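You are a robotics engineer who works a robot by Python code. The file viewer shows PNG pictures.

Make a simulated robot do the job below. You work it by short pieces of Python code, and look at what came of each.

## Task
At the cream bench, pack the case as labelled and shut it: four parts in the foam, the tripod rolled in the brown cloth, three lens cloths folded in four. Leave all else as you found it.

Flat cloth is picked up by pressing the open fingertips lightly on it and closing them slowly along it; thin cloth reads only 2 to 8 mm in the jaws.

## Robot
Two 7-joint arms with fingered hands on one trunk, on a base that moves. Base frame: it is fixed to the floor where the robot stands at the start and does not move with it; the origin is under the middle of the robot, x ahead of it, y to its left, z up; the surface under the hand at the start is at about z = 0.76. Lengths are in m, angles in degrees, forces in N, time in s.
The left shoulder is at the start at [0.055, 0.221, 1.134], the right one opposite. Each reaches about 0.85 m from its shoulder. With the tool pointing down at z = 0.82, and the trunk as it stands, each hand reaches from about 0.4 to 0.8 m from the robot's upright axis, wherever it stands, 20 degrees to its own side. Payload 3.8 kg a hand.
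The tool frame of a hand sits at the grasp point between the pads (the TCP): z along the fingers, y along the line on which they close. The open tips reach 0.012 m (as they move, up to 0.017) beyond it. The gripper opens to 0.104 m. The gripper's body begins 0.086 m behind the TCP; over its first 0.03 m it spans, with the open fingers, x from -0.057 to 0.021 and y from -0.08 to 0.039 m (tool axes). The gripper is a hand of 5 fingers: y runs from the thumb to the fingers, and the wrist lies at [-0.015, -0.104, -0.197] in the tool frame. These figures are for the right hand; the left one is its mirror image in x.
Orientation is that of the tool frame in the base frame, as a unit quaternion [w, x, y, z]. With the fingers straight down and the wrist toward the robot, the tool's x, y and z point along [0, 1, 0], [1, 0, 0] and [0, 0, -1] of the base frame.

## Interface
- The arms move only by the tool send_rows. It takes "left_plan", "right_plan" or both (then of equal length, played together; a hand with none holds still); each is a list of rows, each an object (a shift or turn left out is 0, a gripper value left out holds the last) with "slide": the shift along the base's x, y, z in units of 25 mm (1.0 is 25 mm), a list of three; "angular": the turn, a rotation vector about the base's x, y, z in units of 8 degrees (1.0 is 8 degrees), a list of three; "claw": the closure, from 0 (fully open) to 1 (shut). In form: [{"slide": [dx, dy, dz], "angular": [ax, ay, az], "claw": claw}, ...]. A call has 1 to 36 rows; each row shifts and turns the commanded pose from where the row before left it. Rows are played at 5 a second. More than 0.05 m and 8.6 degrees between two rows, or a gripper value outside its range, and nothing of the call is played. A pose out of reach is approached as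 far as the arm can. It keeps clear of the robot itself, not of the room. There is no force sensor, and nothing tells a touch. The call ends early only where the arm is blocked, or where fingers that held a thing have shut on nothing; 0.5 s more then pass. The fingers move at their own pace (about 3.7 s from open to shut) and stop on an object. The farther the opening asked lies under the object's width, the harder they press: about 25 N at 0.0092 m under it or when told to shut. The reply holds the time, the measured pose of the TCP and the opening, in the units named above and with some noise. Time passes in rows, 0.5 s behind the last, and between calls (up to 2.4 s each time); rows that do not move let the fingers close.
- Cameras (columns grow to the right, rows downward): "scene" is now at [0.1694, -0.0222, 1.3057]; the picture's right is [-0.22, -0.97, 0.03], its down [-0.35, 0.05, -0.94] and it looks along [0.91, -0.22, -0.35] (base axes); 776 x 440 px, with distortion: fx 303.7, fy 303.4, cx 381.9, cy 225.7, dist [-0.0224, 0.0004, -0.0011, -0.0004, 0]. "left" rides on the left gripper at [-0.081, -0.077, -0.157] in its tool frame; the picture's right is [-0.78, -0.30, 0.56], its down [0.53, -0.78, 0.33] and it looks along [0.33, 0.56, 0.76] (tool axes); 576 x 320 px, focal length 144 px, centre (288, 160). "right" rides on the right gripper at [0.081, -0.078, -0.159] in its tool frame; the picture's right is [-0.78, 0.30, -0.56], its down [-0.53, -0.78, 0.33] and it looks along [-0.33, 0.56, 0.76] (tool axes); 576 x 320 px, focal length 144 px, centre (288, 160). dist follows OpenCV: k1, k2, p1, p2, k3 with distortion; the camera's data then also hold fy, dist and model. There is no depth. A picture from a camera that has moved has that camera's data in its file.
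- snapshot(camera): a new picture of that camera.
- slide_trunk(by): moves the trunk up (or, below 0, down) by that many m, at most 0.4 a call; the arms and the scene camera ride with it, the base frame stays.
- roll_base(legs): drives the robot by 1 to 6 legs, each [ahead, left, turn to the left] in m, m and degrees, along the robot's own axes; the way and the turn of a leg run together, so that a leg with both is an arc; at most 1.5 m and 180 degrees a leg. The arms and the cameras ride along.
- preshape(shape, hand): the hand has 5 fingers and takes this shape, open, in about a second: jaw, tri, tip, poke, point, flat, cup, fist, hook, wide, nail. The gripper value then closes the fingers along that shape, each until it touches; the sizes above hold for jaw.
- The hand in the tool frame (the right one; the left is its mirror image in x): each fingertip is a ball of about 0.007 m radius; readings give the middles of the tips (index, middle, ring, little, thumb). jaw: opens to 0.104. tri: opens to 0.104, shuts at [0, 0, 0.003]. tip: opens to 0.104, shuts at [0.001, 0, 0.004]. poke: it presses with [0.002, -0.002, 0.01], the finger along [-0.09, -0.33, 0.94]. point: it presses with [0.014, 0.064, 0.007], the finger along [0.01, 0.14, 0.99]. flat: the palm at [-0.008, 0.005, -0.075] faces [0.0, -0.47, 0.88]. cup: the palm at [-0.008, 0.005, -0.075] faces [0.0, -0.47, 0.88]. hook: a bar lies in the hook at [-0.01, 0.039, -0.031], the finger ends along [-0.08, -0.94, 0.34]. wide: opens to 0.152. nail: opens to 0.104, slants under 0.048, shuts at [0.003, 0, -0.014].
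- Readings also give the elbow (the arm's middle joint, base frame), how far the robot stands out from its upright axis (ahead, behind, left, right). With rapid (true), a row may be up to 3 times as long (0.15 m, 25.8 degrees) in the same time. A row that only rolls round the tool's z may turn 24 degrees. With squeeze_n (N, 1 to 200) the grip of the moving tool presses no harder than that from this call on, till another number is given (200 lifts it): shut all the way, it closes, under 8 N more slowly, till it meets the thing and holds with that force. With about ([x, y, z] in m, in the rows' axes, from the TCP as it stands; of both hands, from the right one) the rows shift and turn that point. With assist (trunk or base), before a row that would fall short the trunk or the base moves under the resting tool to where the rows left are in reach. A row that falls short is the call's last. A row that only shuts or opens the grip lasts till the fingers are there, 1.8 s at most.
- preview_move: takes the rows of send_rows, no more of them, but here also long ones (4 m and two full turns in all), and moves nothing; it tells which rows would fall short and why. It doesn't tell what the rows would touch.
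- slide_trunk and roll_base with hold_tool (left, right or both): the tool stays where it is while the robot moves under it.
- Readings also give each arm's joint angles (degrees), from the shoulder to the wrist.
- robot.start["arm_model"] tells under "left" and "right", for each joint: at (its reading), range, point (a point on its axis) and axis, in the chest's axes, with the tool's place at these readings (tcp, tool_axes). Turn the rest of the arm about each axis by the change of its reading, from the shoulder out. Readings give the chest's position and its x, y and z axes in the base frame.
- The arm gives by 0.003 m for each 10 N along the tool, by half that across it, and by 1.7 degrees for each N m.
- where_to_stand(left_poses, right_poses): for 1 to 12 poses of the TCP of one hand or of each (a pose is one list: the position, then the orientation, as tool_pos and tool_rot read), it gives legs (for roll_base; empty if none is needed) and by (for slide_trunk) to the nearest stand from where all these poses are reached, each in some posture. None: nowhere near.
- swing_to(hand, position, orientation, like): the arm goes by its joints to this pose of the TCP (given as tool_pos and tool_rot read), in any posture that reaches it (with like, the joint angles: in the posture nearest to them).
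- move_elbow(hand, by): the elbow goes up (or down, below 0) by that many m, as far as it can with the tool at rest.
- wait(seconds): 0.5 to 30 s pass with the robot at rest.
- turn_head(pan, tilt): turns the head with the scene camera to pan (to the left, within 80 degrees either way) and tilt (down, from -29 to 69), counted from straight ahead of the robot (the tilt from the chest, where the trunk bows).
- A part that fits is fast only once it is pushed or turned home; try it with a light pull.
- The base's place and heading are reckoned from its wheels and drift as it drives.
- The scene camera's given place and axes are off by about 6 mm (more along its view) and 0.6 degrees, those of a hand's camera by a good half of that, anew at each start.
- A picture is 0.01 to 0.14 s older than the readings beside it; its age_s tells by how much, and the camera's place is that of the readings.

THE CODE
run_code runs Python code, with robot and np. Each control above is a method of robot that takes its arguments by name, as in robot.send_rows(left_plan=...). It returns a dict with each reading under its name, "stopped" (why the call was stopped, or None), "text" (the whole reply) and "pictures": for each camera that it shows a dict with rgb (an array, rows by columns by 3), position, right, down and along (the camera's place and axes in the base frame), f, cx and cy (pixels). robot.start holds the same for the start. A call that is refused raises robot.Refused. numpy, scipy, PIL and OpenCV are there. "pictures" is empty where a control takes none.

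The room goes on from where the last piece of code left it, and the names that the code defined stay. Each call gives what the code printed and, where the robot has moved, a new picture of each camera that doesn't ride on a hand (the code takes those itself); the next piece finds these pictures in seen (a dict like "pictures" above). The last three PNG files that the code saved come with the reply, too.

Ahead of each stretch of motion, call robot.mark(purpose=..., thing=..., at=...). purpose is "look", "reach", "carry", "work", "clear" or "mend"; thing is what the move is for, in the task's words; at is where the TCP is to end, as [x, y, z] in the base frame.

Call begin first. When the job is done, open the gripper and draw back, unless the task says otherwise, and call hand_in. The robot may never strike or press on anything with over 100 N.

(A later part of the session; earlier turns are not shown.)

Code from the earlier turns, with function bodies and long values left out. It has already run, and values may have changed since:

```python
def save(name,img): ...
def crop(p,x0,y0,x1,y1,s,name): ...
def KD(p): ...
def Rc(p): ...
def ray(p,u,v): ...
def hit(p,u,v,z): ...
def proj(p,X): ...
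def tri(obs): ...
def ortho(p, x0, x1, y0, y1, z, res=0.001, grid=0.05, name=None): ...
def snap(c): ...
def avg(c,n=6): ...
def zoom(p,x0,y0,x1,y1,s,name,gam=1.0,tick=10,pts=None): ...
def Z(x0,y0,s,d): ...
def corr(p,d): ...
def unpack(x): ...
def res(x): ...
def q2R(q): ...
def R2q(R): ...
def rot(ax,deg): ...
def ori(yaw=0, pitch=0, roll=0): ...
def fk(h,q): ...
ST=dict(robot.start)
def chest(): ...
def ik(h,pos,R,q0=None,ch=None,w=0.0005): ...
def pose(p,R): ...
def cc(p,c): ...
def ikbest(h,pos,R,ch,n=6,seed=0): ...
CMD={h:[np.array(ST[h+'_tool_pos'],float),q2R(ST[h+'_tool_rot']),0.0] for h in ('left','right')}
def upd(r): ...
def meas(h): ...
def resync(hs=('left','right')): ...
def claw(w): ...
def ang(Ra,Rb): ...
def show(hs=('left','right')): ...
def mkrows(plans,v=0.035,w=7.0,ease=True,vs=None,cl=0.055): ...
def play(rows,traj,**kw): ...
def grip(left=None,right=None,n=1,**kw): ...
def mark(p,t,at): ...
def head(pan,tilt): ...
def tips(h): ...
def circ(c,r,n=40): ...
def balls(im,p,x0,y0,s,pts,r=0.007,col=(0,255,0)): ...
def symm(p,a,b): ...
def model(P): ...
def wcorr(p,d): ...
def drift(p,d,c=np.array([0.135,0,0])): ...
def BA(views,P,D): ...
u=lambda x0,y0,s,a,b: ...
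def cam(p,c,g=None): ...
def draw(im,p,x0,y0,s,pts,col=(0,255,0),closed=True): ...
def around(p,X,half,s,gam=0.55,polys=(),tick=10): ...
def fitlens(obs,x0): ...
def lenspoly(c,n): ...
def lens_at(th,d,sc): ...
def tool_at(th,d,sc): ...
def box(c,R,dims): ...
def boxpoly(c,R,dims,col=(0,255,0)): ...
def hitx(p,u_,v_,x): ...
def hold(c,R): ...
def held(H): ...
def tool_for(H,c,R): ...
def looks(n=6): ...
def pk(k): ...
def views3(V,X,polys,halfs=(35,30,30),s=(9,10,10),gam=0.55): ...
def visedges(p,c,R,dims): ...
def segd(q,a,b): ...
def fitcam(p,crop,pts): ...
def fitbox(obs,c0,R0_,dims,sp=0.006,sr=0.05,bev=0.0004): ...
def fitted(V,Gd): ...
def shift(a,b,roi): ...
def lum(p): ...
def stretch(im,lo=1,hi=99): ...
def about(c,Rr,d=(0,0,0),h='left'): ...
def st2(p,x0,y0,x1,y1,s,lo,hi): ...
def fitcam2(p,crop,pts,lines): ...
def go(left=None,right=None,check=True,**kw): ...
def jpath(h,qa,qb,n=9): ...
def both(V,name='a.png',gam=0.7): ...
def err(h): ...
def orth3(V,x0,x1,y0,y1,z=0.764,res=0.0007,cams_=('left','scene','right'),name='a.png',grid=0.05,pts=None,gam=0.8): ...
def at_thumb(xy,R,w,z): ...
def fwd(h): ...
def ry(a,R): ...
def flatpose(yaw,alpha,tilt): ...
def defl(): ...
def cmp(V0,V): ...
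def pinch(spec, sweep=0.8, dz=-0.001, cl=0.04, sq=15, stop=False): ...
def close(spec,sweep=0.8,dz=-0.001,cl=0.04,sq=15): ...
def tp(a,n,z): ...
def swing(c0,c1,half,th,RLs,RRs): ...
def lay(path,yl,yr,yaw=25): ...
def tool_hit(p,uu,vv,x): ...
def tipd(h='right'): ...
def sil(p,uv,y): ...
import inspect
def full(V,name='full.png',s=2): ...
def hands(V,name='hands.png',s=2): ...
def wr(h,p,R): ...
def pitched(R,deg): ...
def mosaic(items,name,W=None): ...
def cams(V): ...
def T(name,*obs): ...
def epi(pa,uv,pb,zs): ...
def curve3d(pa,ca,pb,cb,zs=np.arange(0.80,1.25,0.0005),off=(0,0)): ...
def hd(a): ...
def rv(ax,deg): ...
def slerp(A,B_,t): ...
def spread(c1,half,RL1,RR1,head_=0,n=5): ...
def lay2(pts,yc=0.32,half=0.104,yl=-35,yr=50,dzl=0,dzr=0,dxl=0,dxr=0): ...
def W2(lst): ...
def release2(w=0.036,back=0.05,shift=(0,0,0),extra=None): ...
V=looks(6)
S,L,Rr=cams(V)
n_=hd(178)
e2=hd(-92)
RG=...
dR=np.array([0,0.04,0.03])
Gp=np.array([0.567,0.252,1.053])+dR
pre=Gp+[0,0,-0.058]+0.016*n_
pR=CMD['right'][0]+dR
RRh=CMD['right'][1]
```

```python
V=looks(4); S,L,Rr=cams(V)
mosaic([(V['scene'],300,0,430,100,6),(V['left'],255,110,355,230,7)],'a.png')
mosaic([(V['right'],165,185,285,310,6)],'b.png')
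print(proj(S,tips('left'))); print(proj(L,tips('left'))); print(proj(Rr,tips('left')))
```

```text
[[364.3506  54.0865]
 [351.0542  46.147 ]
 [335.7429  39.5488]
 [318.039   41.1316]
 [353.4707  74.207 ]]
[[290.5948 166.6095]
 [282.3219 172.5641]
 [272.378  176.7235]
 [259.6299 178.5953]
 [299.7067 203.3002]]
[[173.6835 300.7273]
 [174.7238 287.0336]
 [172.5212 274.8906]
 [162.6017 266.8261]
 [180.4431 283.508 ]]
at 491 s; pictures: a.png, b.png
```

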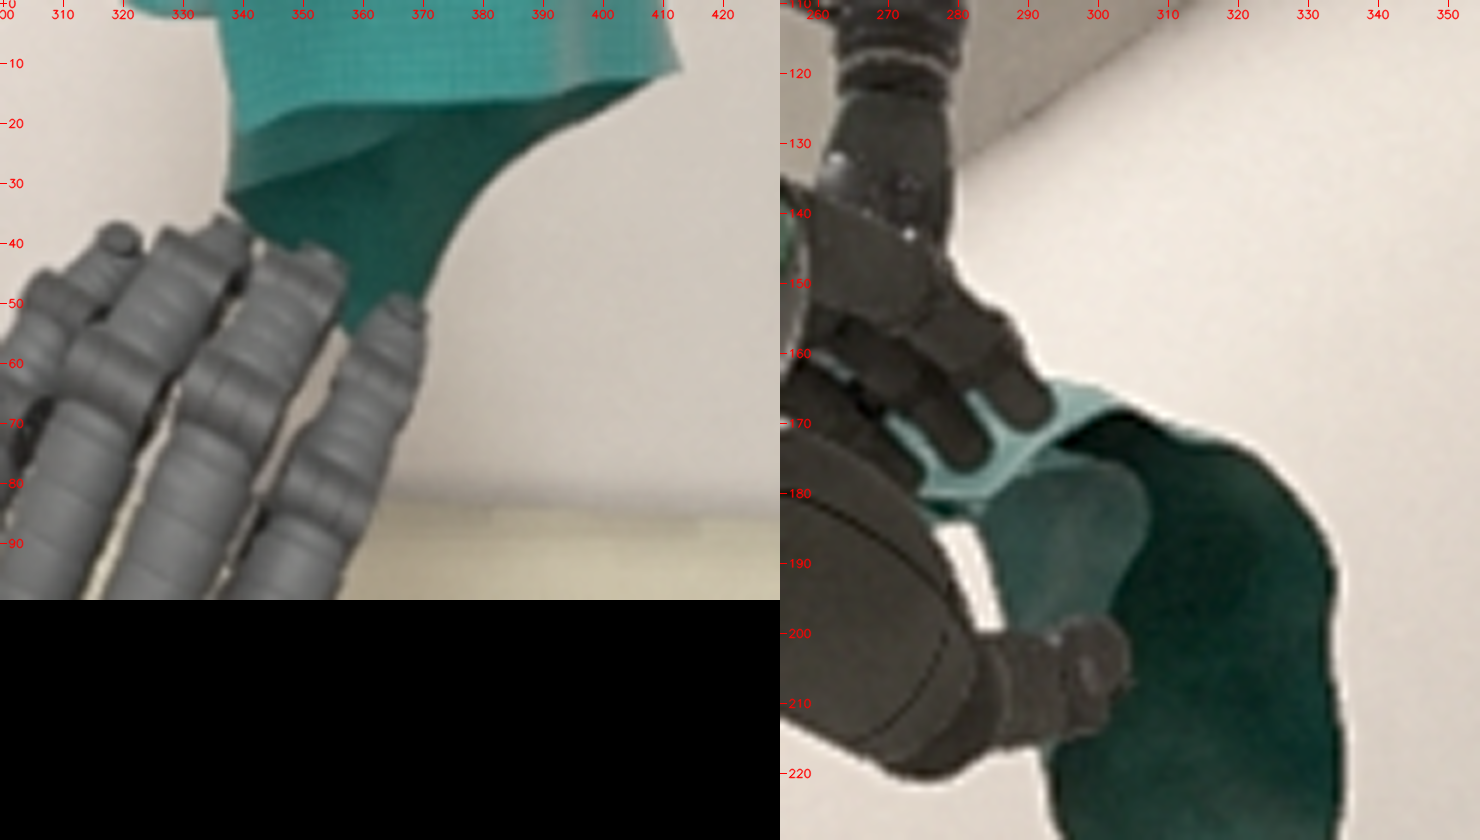

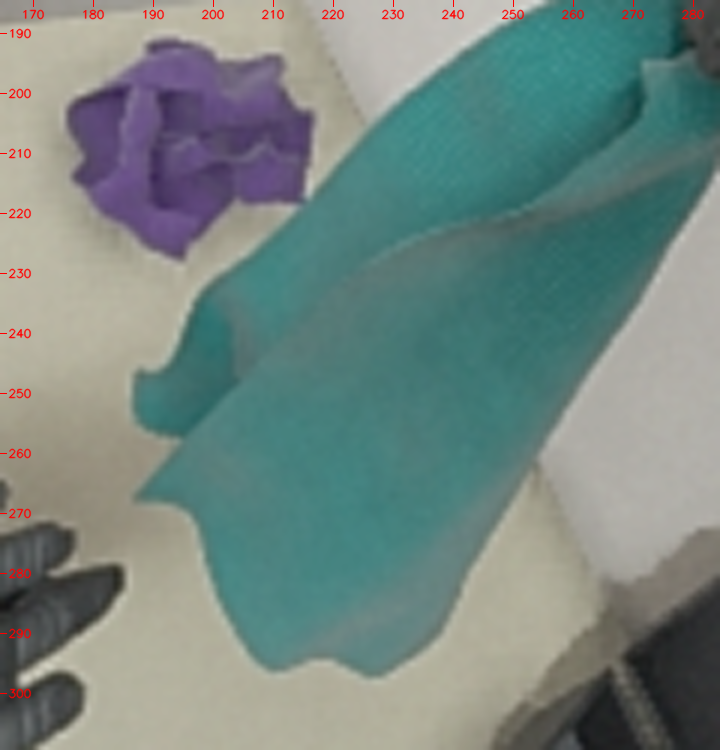

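```python
Dd=T('D',(S,338.5,24),(L,274,180.5),(Rr,187,268))
print(curve3d(S,[(338.5,24),(346,20),(353,18),(365,17.8),(380,17.5)],L,[(274,180.5),(284,180.5),(289,175),(296,171.5),(303,168)]))
print(curve3d(S,[(338,32),(352,28),(364,23),(370,19)],L,[(293,222),(302,197),(307,185),(305,177),(297,174),(288,176)]))
print(tips('left')-meas('left')[0])
```

```text
D [0.5563 0.3075 1.0695] [[-0.7, -0.8], [2.0, -0.4], [-1.6, -0.9]]
[[0.5568 0.307  1.0685 0.1816]
 [0.564  0.3    1.0695 0.0067]
 [0.5658 0.2924 1.071  0.1595]
 [0.5663 0.2791 1.0715 0.022 ]
 [0.5695 0.2631 1.071  0.0322]]
[[0.6132 0.3249 1.032  0.1942]
 [0.6052 0.304  1.0415 0.0093]
 [0.5997 0.2873 1.0505 0.11  ]
 [0.5707 0.2744 1.0685 0.078 ]]
[[-0.0112 -0.0144  0.0212]
 [-0.0083  0.0005  0.0276]
 [-0.0095  0.0165  0.0346]
 [-0.0189  0.0335  0.037 ]
 [ 0.0167  0.0074 -0.0215]]
at 491 s; pictures: none, as the robot has not moved
```

```python
Gp=np.array([0.567,0.294,1.082])
go(left=[(Gp+[-0.002,0,-0.028],RG,claw(0.038)),(Gp,RG,claw(0.032)),(Gp,RG,1)],v=0.012,cl=0.07,squeeze_n=15)
grip(left=1,squeeze_n=15)
show()
V=looks(3); S,L,Rr=cams(V)
mosaic([(V['left'],255,120,345,220,7),(V['right'],155,215,265,310,7)],'a.png')
```

```text
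t 496.0 stopped None
left [0.5675 0.293  1.0822] err [ 0.5 -1.   0.2] ang 0.4 open 0.0066 q [16.5, 33.2, -26.3, 111.6, 20.9, 45.3, -24.7] elb [0.1718, 0.5691, 0.8861]
right [0.6004 0.2995 1.2799] err [ 0.4 -0.5 -0.1] ang 0.2 open 0.0047 q [100.3, 13.6, -45.2, 91.4, 59.3, -73.1, 24.9] elb [0.4039, -0.0701, 1.1592]
at 496 s; pictures: scene, a.png
```

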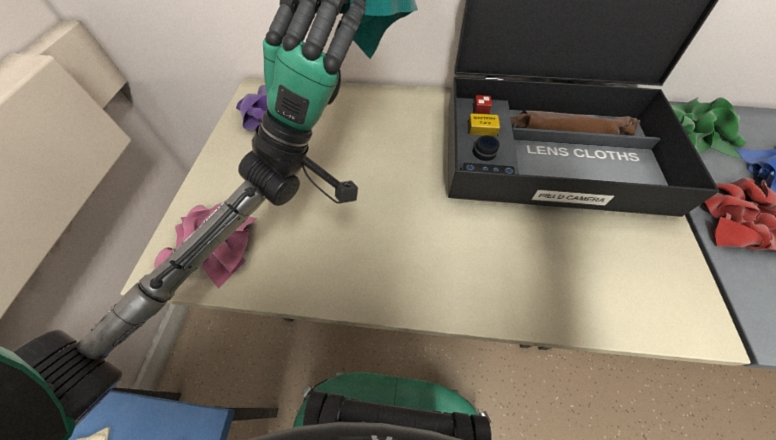

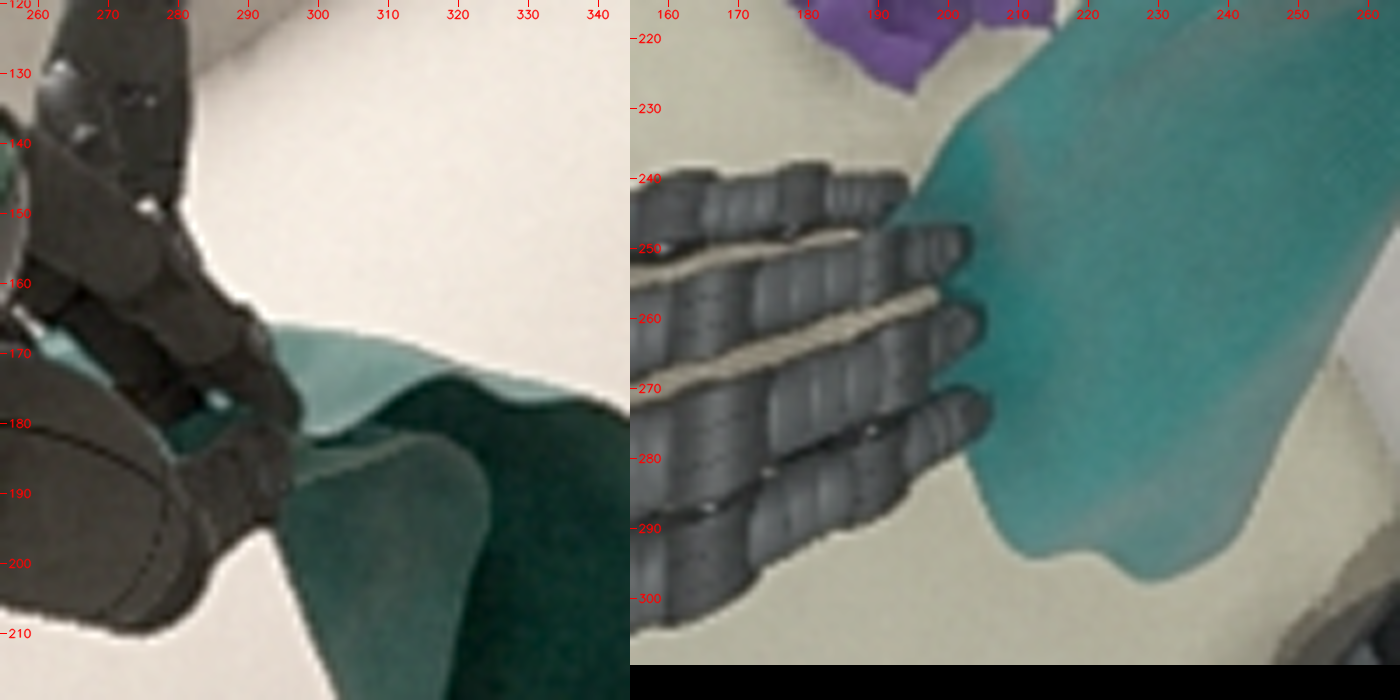

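```python
V2=looks(8)
zoom(V2['left'],255,150,335,215,14,'a.png',0.45,10)
show(['left'])
```

```text
t 496.0 stopped None
left [0.5675 0.293  1.0822] err [ 0.5 -1.   0.2] ang 0.4 open 0.0066 q [16.5, 33.2, -26.3, 111.6, 20.9, 45.3, -24.7] elb [0.1718, 0.5691, 0.8861]
at 499 s; pictures: a.png
```

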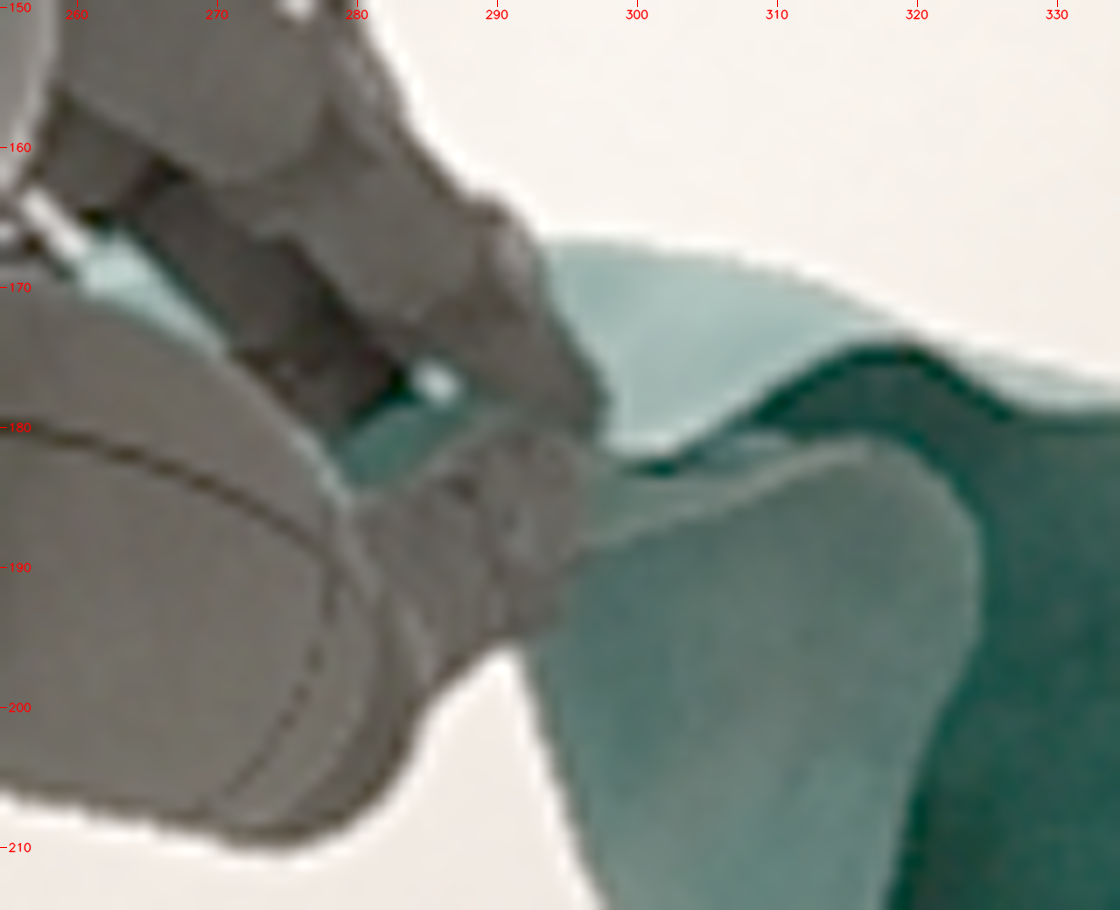

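```python
WL,WR=spread([0.585,0.30,1.19],0.094,ori(-28,55),ori(48,40),n=4)
mark('mend','lens cloth (teal)',[0.60,0.36,1.27])
pl,pr=WL[-1][0],WR[-1][0]
WL+=[(np.array([0.598,0.375,1.245]),ori(-30,38),1),(np.array([0.60,0.37,1.25]),ori(-30,36),1),(np.array([0.60,0.37,1.255]),ori(-30,35),1)]
WR+=[(np.array([0.583,0.262,1.115]),ori(48,50),1),(np.array([0.578,0.255,1.11]),ori(48,52),claw(0.04)),(np.array([0.52,0.20,1.02]),ori(44,78),claw(0.04))]
go(left=WL,right=WR,v=0.022,w=8,cl=0.09)
show()
```

```text
t 503.8 stopped None
left [0.6002 0.3683 1.2545] err [ 0.2 -1.7 -0.5] ang 0.2 open 0.0023 q [77.2, 43.9, -18.1, 112.1, 66.1, -80.0, 16.1] elb [0.3249, 0.616, 1.078]
right [0.52   0.1992 1.0201] err [ 0.  -0.8  0.1] ang 0.1 open 0.0398 q [6.2, 31.3, -26.6, 129.7, 7.8, 5.9, 20.9] elb [0.1301, -0.1629, 0.8749]
at 504 s; pictures: scene
```

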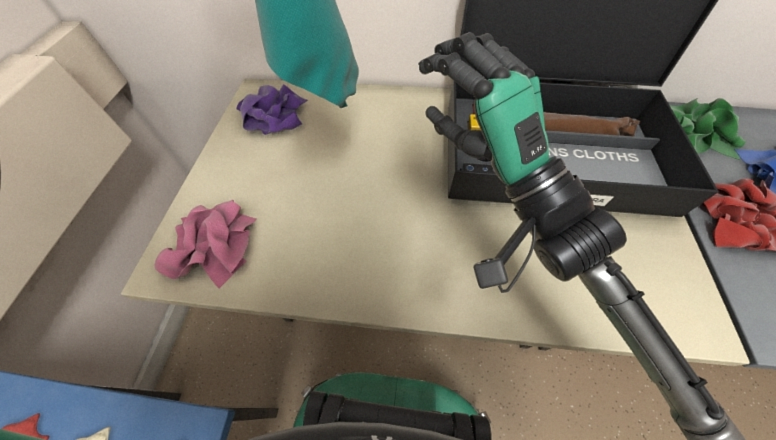

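```python
V=looks(5); S,L,Rr=cams(V)
mosaic([(V['scene'],240,0,400,100,6),(V['right'],200,70,300,200,7)],'a.png')
mosaic([(V['left'],270,160,430,320,6)],'b.png')
```

```text
at 506 s; pictures: a.png, b.png
```

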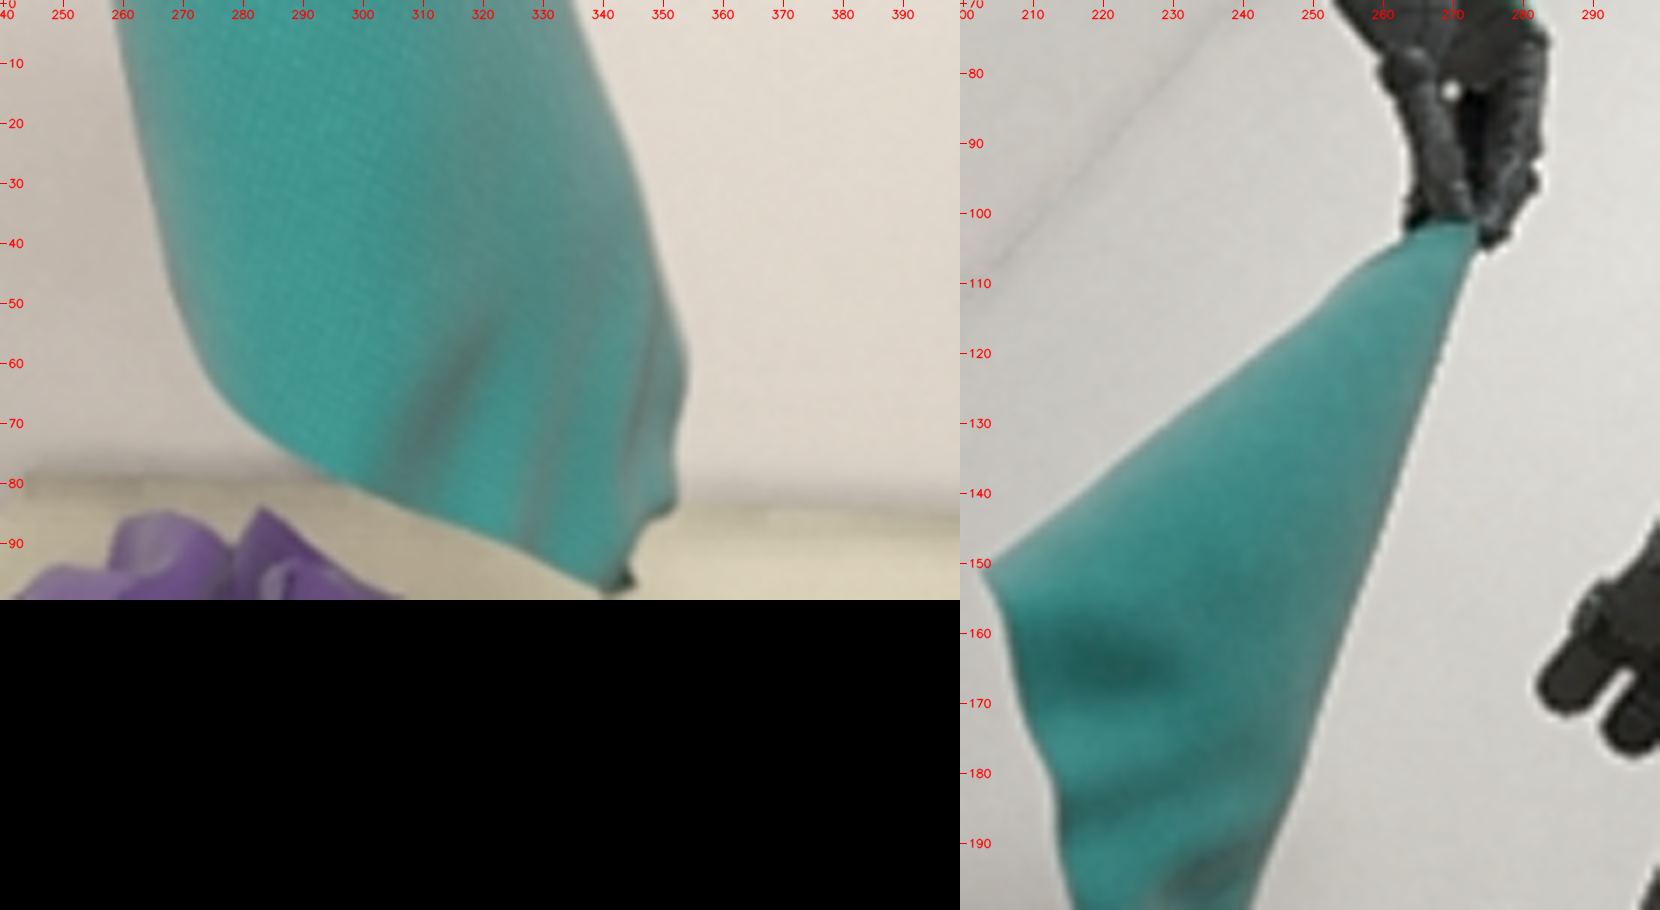

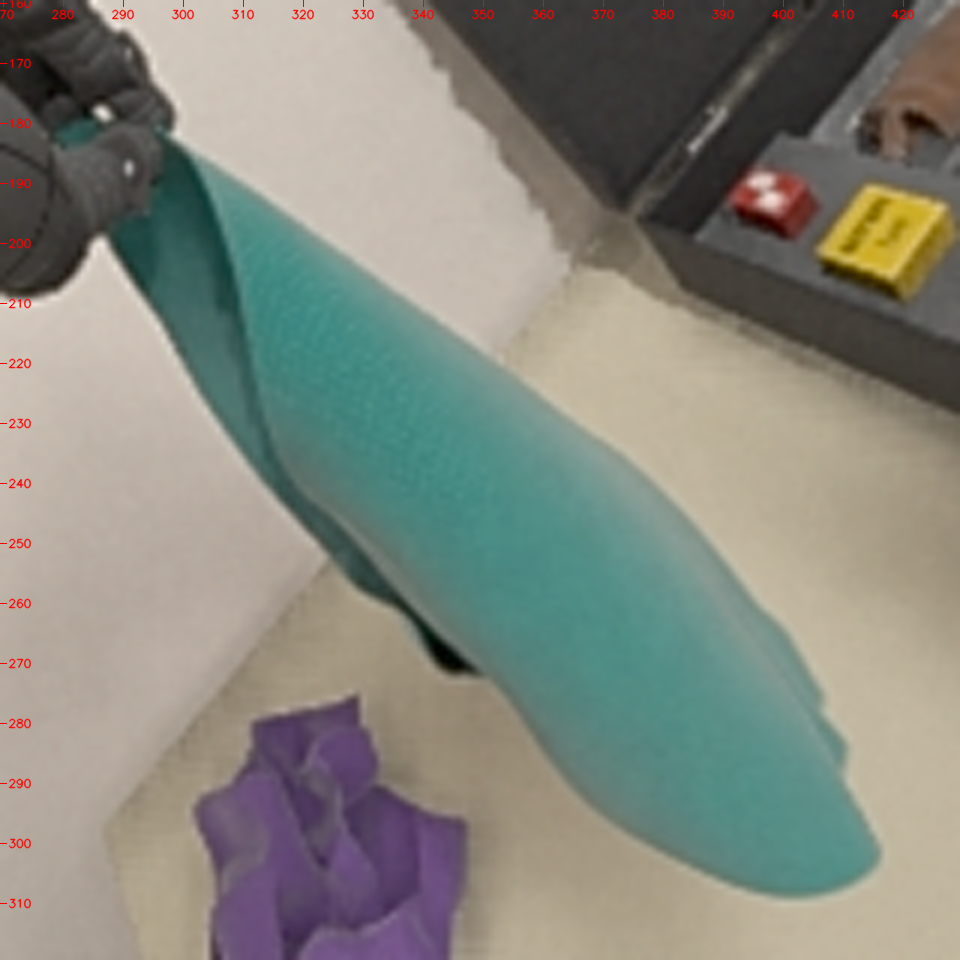

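```python
mosaic([(V['scene'],240,0,400,120,6),(V['right'],185,90,300,230,6)],'a.png')
print(curve3d(S,[(268,46),(273,60),(280,70),(290,76.5),(310,84),(328,91),(341,98)],Rr,[(203,150),(206,158),(209,171),(213,182),(214,194),(218,204),(222,212)]))
print(curve3d(S,[(268,46),(273,60),(280,70),(290,76.5)],L,[(350,272),(358,284),(368,296),(385,305),(402,309),(416,302)]))
print(S['position'],L['position'],Rr['position'])
```

```text
[[0.6067 0.4242 1.0145 0.0072]
 [0.5526 0.3944 1.0275 0.0046]
 [0.5312 0.3783 1.0285 0.0116]
 [0.5287 0.3669 1.0225 0.0725]
 [0.5507 0.3535 0.999  0.0234]
 [0.5814 0.3421 0.9685 0.033 ]
 [0.582  0.3248 0.958  0.039 ]]
[[0.5245 0.3797 1.06   0.0039]
 [0.5501 0.3931 1.029  0.4415]
 [0.568  0.3975 1.005  0.0076]
 [0.6132 0.4086 0.9665 0.0426]]
[0.2087 0.2092 1.2346] [0.421  0.3786 1.3429] [0.3421 0.1367 0.9753]
at 506 s; pictures: a.png
```

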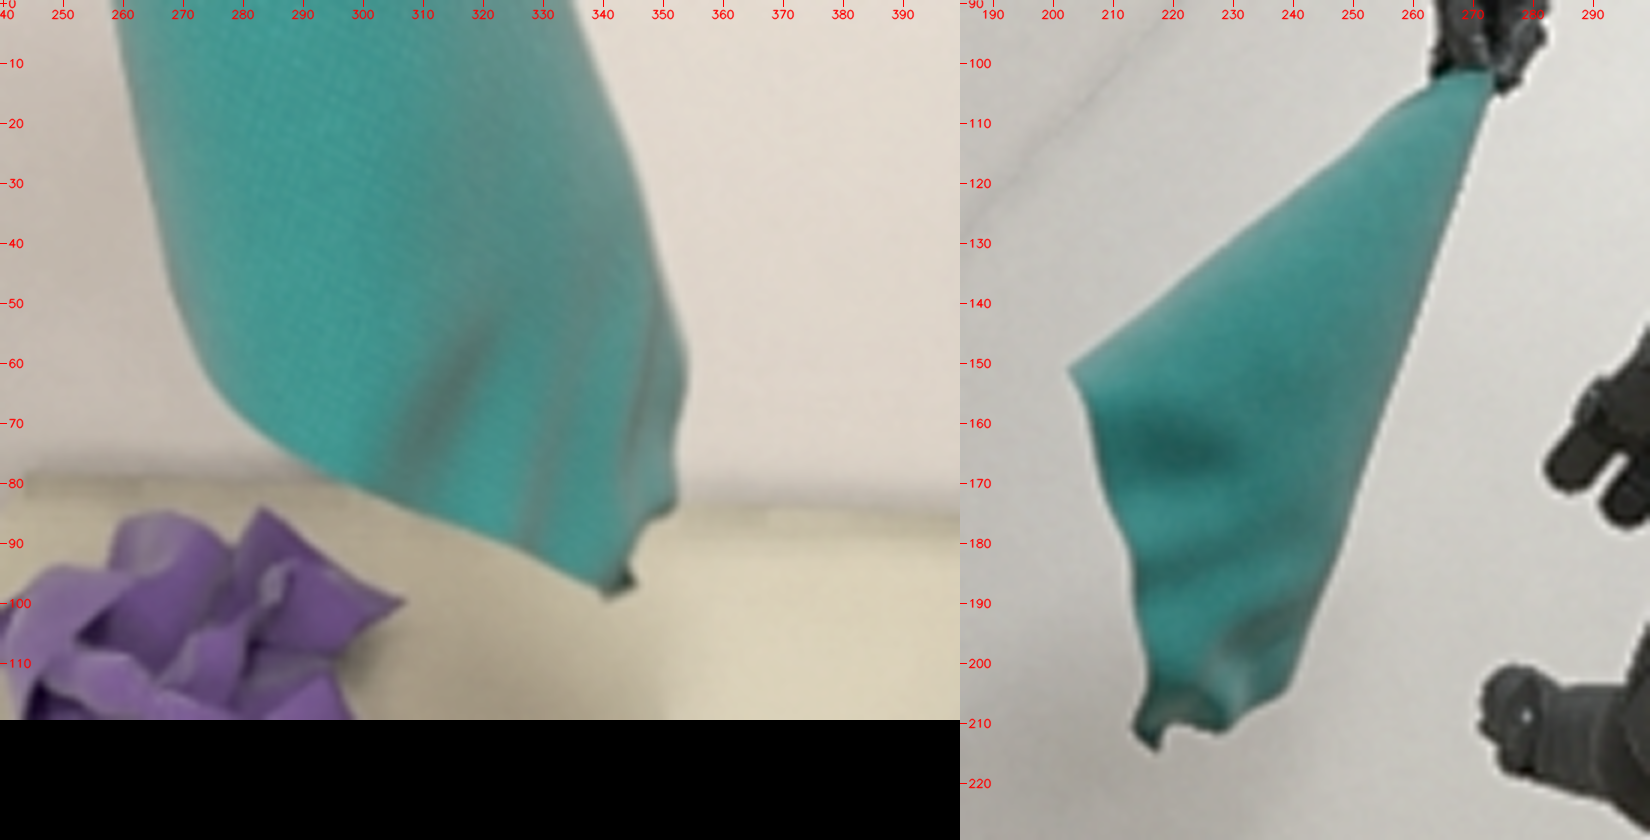

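```python
def tryik(h,seq):
    q=np.array(ST[h+'_joint angles'],float); 
    for p,R in seq:
        o=ik(h,np.array(p),R,q); q=o[0]
    return q.round(0),round(float(o[1]),4)
p0,R0,_=CMD['left']
for yaw,pt,pos in [(40,45,(0.60,0.38,1.27)),(55,45,(0.60,0.38,1.27)),(55,55,(0.60,0.40,1.27)),(65,55,(0.60,0.42,1.27))]:
    seq=[(p0+(np.array(pos)-p0)*t,slerp(R0,ori(yaw,pt),t)) for t in np.linspace(0.2,1,5)]
    print(yaw,pt,tryik('left',seq))
for yaw,pos in [(10,(0.55,0.39,1.05)),(20,(0.55,0.39,1.05)),(20,(0.55,0.41,1.05))]:
    Rg=rv(hd(180+yaw),-15)@ori(yaw,120)
    p1,R1_,_=CMD['right']
    seq=[(p1+(np.array(pos)-p1)*t,slerp(R1_,Rg,t)) for t in np.linspace(0.2,1,5)]
    print(yaw,tryik('right',seq),wr('right',np.array(pos),Rg))
```

```text
40 45 (array([ 53.,  36., -29., 136., -26., -69.,  50.]), 0.0)
55 45 (array([ 68.,  35., -46., 130., -38., -88.,  52.]), 0.0)
55 55 (array([ 55.,  36., -39., 130., -51., -74.,  56.]), 0.0)
65 55 (array([ 61.,  37., -45., 127., -55., -84.,  54.]), 0.0)
10 (array([ 62., -21., -90.,  33.,  58., 112., -80.]), 5.9027) [0.5451 0.4295 0.8303]
20 (array([ 62., -21., -90.,  34.,  60., 113., -70.]), 5.5592) [0.5383 0.428  0.8303]
20 (array([ 62., -21., -90.,  36.,  59., 110., -72.]), 6.6146) [0.5383 0.448  0.8303]
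at 506 s; pictures: none, as the robot has not moved
```

```python
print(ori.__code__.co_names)
R0=np.array([[0,1,0],[1,0,0],[0,0,-1.]])
print(ori(0,0),ang(ori(-30,35),CMD['left'][1]))
used=set()
for k,v in list(globals().items()):
    if callable(v) and hasattr(v,'__code__') and v.__code__.co_filename.startswith('code'):
        def walk(c):
            for n in c.co_names: 
                if n in globals() and not callable(globals()[n]) and not inspect.ismodule(globals()[n]): used.add((n,k))
            for x in c.co_consts:
                if hasattr(x,'co_names'): walk(x)
        walk(v.__code__)
from collections import defaultdict
dd=defaultdict(list)
for n,k in used: dd[n].append(k)
print(dict(dd))
pa_,Ra_,_=CMD['left']
for yaw,pt,pos in [(40,45,(0.60,0.38,1.27)),(55,45,(0.60,0.38,1.27)),(55,55,(0.60,0.40,1.27)),(65,55,(0.60,0.42,1.27))]:
    seq=[(pa_+(np.array(pos)-pa_)*t,slerp(Ra_,ori(yaw,pt),t)) for t in np.linspace(0.2,1,5)]
    print(yaw,pt,tryik('left',seq))
for yaw,pos in [(10,(0.55,0.39,1.05)),(20,(0.55,0.39,1.05)),(20,(0.55,0.41,1.05))]:
    Rg=rv(hd(180+yaw),-15)@ori(yaw,120)
    pb_,Rb_,_=CMD['right']
    seq=[(pb_+(np.array(pos)-pb_)*t,slerp(Rb_,Rg,t)) for t in np.linspace(0.2,1,5)]
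    print(yaw,tryik('right',seq),wr('right',np.array(pos),Rg))
```

```text
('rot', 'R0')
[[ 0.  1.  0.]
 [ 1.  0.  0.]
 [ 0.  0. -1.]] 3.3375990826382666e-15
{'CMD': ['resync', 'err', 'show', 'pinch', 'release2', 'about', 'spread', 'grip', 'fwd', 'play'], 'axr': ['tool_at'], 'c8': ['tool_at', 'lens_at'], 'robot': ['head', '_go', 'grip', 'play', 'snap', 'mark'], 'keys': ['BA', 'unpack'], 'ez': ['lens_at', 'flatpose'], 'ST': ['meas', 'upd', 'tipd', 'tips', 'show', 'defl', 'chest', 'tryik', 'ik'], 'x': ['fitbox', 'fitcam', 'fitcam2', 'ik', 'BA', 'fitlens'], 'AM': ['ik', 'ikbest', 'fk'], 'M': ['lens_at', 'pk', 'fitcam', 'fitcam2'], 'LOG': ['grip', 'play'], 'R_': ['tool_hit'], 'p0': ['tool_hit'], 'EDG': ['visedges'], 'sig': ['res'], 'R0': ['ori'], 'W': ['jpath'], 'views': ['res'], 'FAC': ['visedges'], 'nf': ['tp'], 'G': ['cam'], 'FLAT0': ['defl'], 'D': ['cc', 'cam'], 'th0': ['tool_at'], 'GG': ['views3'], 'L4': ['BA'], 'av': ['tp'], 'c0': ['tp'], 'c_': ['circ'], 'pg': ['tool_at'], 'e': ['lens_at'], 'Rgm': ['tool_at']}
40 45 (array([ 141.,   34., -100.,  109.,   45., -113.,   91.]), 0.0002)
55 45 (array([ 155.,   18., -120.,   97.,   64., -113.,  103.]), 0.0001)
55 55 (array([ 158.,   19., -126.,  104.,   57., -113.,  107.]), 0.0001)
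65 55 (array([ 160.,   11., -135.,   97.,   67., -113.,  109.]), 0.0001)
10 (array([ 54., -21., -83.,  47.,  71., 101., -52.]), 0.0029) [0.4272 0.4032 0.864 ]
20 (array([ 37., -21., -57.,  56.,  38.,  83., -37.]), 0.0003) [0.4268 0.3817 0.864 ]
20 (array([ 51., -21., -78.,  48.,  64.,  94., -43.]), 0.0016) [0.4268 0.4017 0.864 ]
at 506 s; pictures: none, as the robot has not moved
```

```python
for yaw,pt,pos in [(20,75,(0.60,0.33,1.27)),(30,75,(0.60,0.33,1.27)),(30,85,(0.60,0.33,1.27)),(40,85,(0.61,0.34,1.27)),(45,90,(0.62,0.35,1.27))]:
    seq=[(pa_+(np.array(pos)-pa_)*t,slerp(Ra_,ori(yaw,pt),t)) for t in np.linspace(0.2,1,5)]
    print(yaw,pt,tryik('left',seq),wr('left',np.array(pos),ori(yaw,pt)))
```

```text
20 75 (array([ 75.,  30., -51., 128., -31., -94.,  52.]), 0.0) [0.3908 0.2698 1.2205]
30 75 (array([  83.,   26.,  -59.,  122.,  -36., -105.,   52.]), 0.0) [0.4044 0.2344 1.2205]
30 85 (array([ 75.,  27., -58., 122., -50., -95.,  53.]), 0.0) [0.4147 0.2403 1.1836]
40 85 (array([  81.,   24.,  -64.,  114.,  -52., -103.,   52.]), 0.0) [0.4431 0.2195 1.1836]
45 90 (array([  79.,   24.,  -64.,  109.,  -59., -101.,   52.]), 0.0) [0.4701 0.2213 1.166 ]
at 506 s; pictures: none, as the robot has not moved
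```

```python
mark('mend','lens cloth (teal)',[0.60,0.34,1.28])
go(left=[(np.array([0.60,0.34,1.28]),ori(28,85),1)],v=0.02,w=6)
show(['left'])
```

```text
t 508.8 stopped None
left [0.6002 0.3385 1.2801] err [ 0.2 -1.5  0.1] ang 0.2 open 0.0023 q [74.7, 29.2, -56.1, 123.9, -46.3, -92.7, 53.0] elb [0.364, 0.5421, 1.038]
at 509 s; pictures: scene
```

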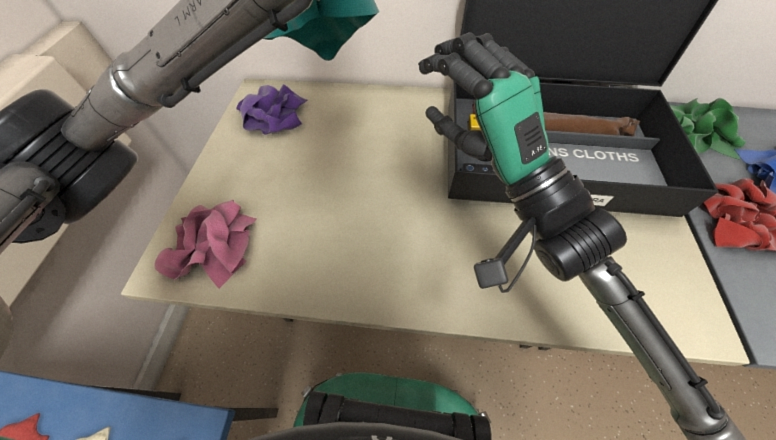

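```python
V=looks(5); S,L,Rr=cams(V)
mosaic([(V['scene'],240,0,420,110,6),(V['right'],205,60,315,210,6)],'a.png')
mosaic([(V['left'],260,160,430,320,6)],'b.png')
```

```text
at 510 s; pictures: a.png, b.png
```

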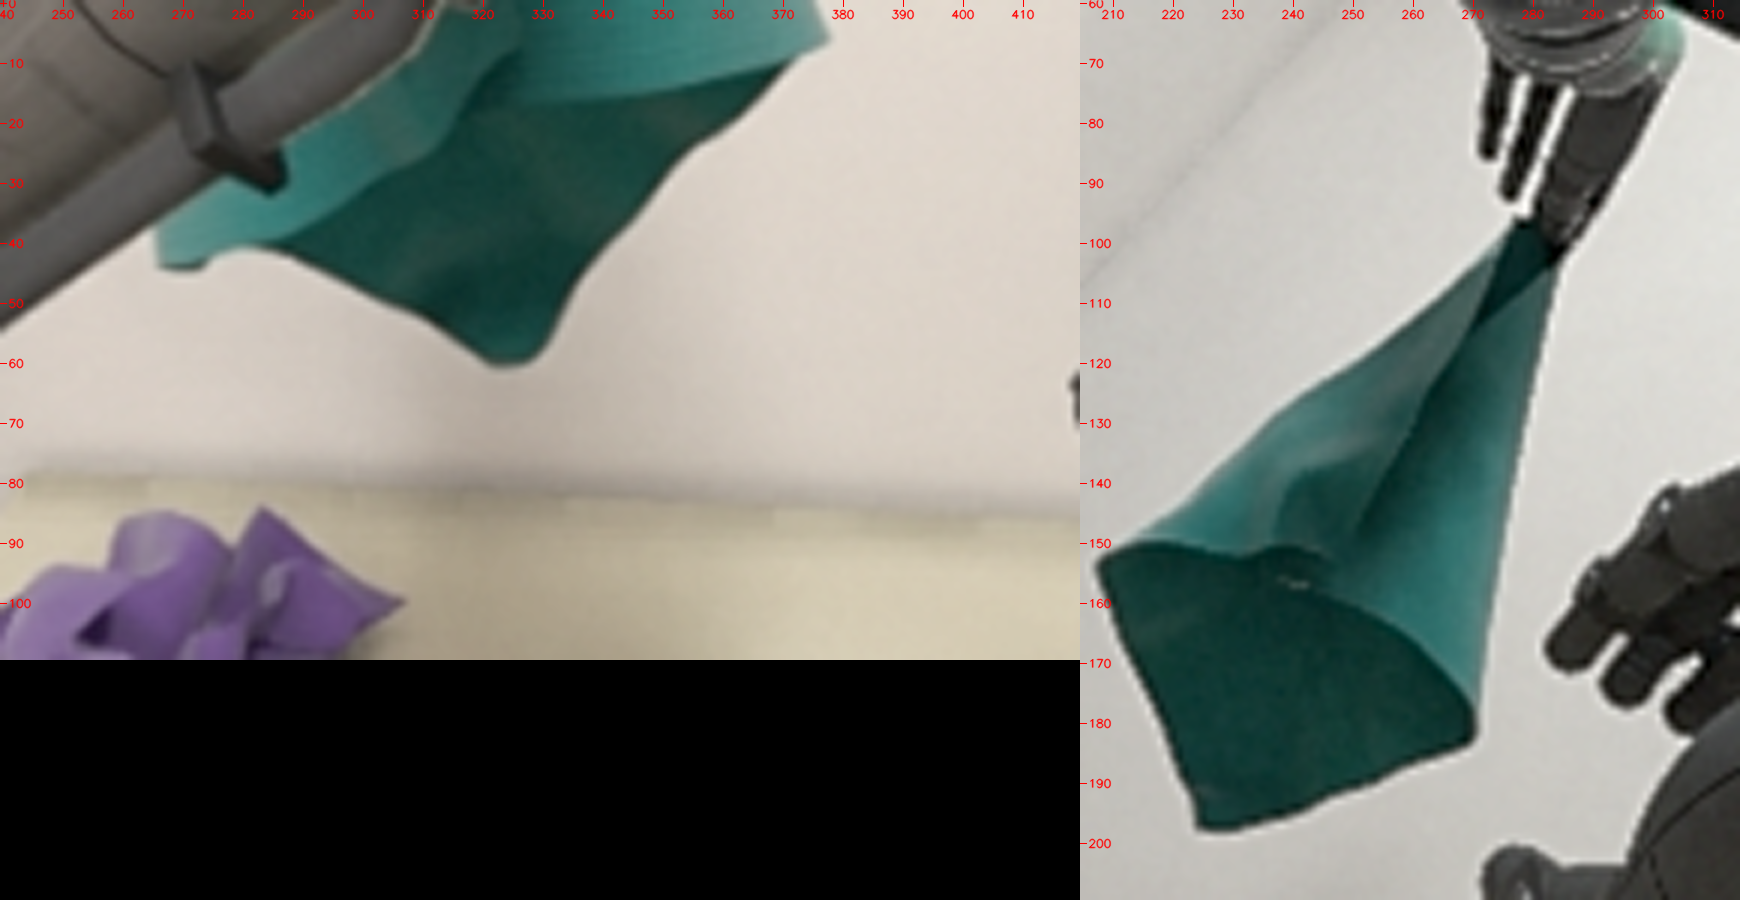

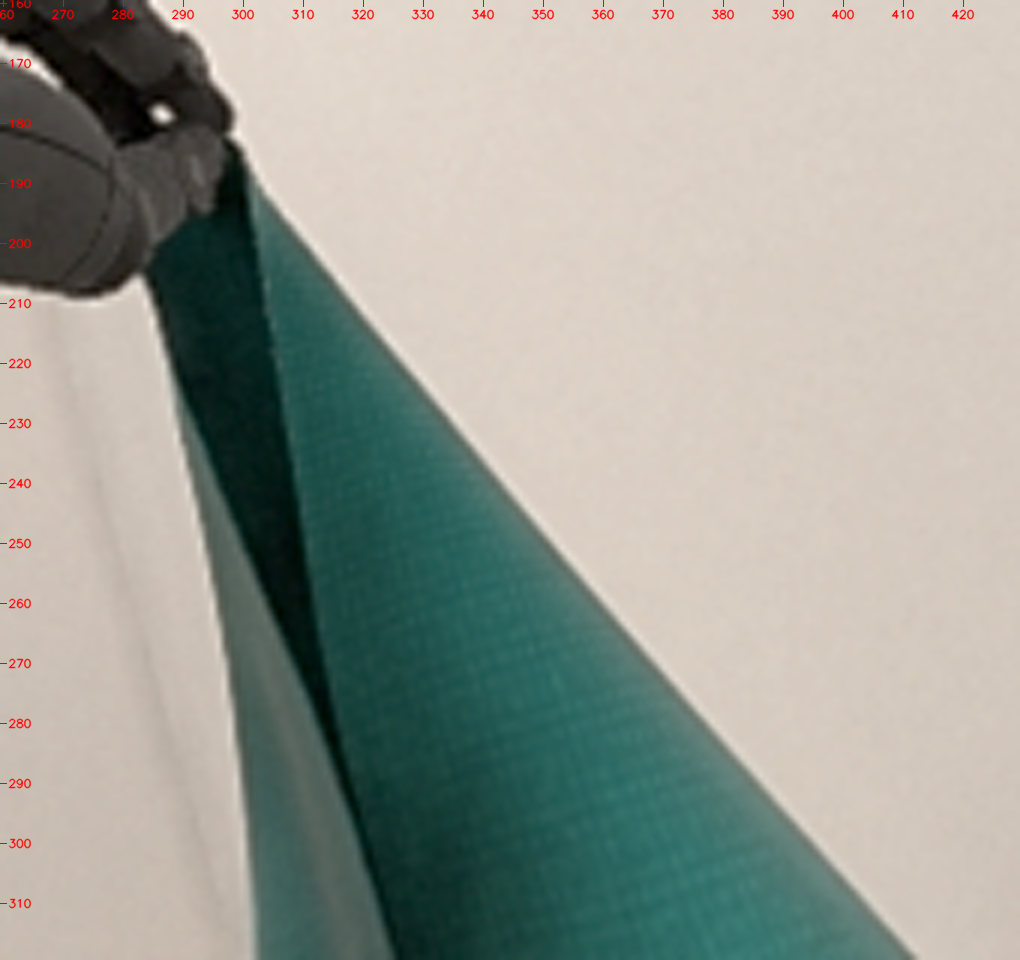

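```python
V=looks(8); S,L,Rr=cams(V)
zoom(V['scene'],295,0,355,40,14,'a.png',0.5,5); zoom(V['right'],220,130,275,175,16,'b.png',0.5,5)
print(curve3d(S,[(317,17),(325,16.7),(335,16.3),(350,15),(365,11)],Rr,[(234,153),(240,156),(248,158.5),(256,162),(264,168),(270,178)]))
print(curve3d(S,[(326,7),(319,13),(314,20),(308,27),(298,32),(286,39)],Rr,[(249,155),(244,151.5),(238,150.5),(231,152.5),(224,151),(214,150)]))
```

```text
[[0.5883 0.3408 1.0615 0.0027]
 [0.5886 0.3311 1.062  0.0654]
 [0.5905 0.3195 1.062  0.0486]
 [0.5962 0.3027 1.0615 0.0223]
 [0.6155 0.2882 1.058  0.0133]]
[[0.5905 0.3286 1.0715 0.4216]
 [0.579  0.3343 1.07   0.0618]
 [0.5713 0.339  1.066  0.176 ]
 [0.5665 0.3461 1.0605 0.1787]
 [0.5676 0.3599 1.054  0.1788]
 [0.5607 0.3739 1.049  0.0018]]
at 512 s; pictures: a.png, b.png
```

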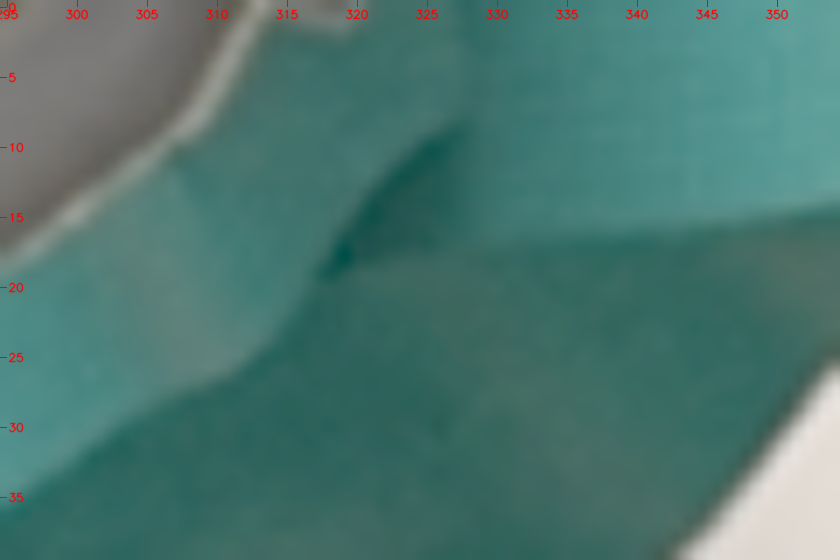

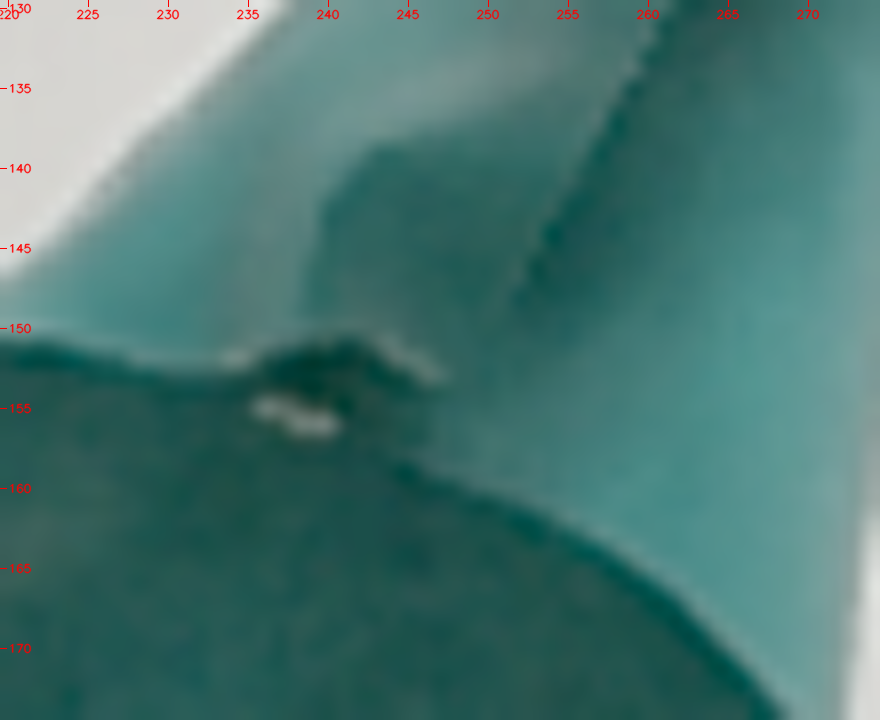

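```python
n_=hd(188)
RG=rv(n_,-18)@ori(12,120)
print(RG[:,2])
Gp=np.array([0.593,0.315,1.075])
pre=Gp+[0,0,-0.058]+0.016*n_
mark('mend','lens cloth (teal), second corner',Gp.tolist())
go(right=[(pre+[-0.03,-0.05,-0.005],slerp(CMD['right'][1],RG,0.6),claw(0.038)),(pre,RG,claw(0.036))],v=0.022,w=7)
show()
V=looks(4); S,L,Rr=cams(V)
mosaic([(V['scene'],280,0,410,90,6),(V['right'],235,120,325,220,8)],'a.png')
print(proj(S,tips('right')))
```

```text
[0.869  0.0241 0.4942]
t 515.7 stopped None
left [0.6002 0.3383 1.2798] err [ 0.2 -1.7 -0.2] ang 0.2 open 0.0023 q [74.7, 29.2, -56.1, 124.0, -46.3, -92.8, 53.0] elb [0.363, 0.5419, 1.038]
right [0.5775 0.3123 1.0172] err [ 0.3 -0.5  0.2] ang 0.3 open 0.0367 q [40.4, -12.8, -61.3, 55.1, 49.1, 93.5, -38.5] elb [0.272, 0.068, 0.9019]
[[342.7006  45.3792]
 [356.5213  48.4816]
 [369.458   54.3341]
 [381.5076  66.7712]
 [340.5327  67.9539]]
at 516 s; pictures: scene, a.png
```

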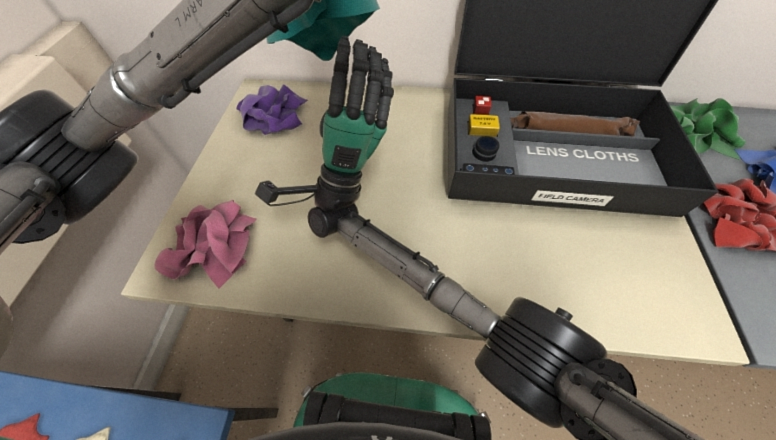

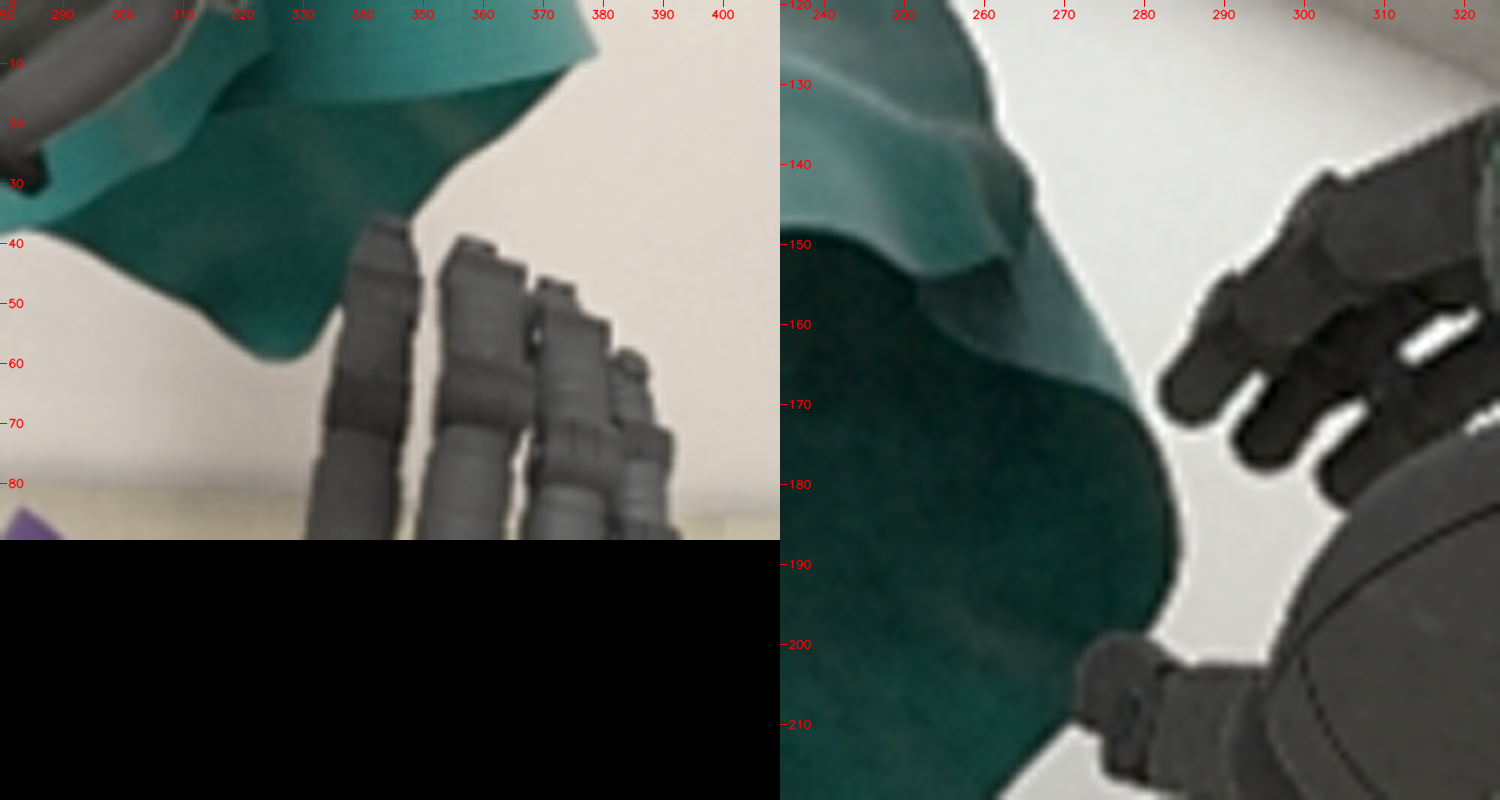

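```python
o=np.array([-1.2,3.0])
print(curve3d(S,np.array([(314,17.2),(320,17),(326,16.8),(335,16.7),(345,16),(360,13.8)])+o,Rr,[(251.5,156),(254,160),(259,163.5),(266,166),(274,168),(279,172),(283,180),(284.5,188)]))
T('Btip',(S,*(np.array([324.5,8])+o)),(Rr,264.5,153.5))
print(tips('right')-meas('right')[0])
```

```text
[[0.5831 0.3447 1.0605 0.2069]
 [0.5852 0.3381 1.06   0.18  ]
 [0.5863 0.3311 1.06   0.1129]
 [0.5873 0.3205 1.06   0.2156]
 [0.59   0.309  1.06   0.0428]
 [0.6023 0.2935 1.0575 0.2401]]
Btip [0.5758 0.3302 1.075 ] [[-2.3, -1.1], [1.5, 0.9]]
[[-0.0102 -0.0042  0.0242]
 [-0.0053 -0.0195  0.0187]
 [-0.0063 -0.0351  0.0129]
 [-0.0151 -0.0508  0.0033]
 [ 0.0143  0.0096 -0.0194]]
at 516 s; pictures: none, as the robot has not moved
```

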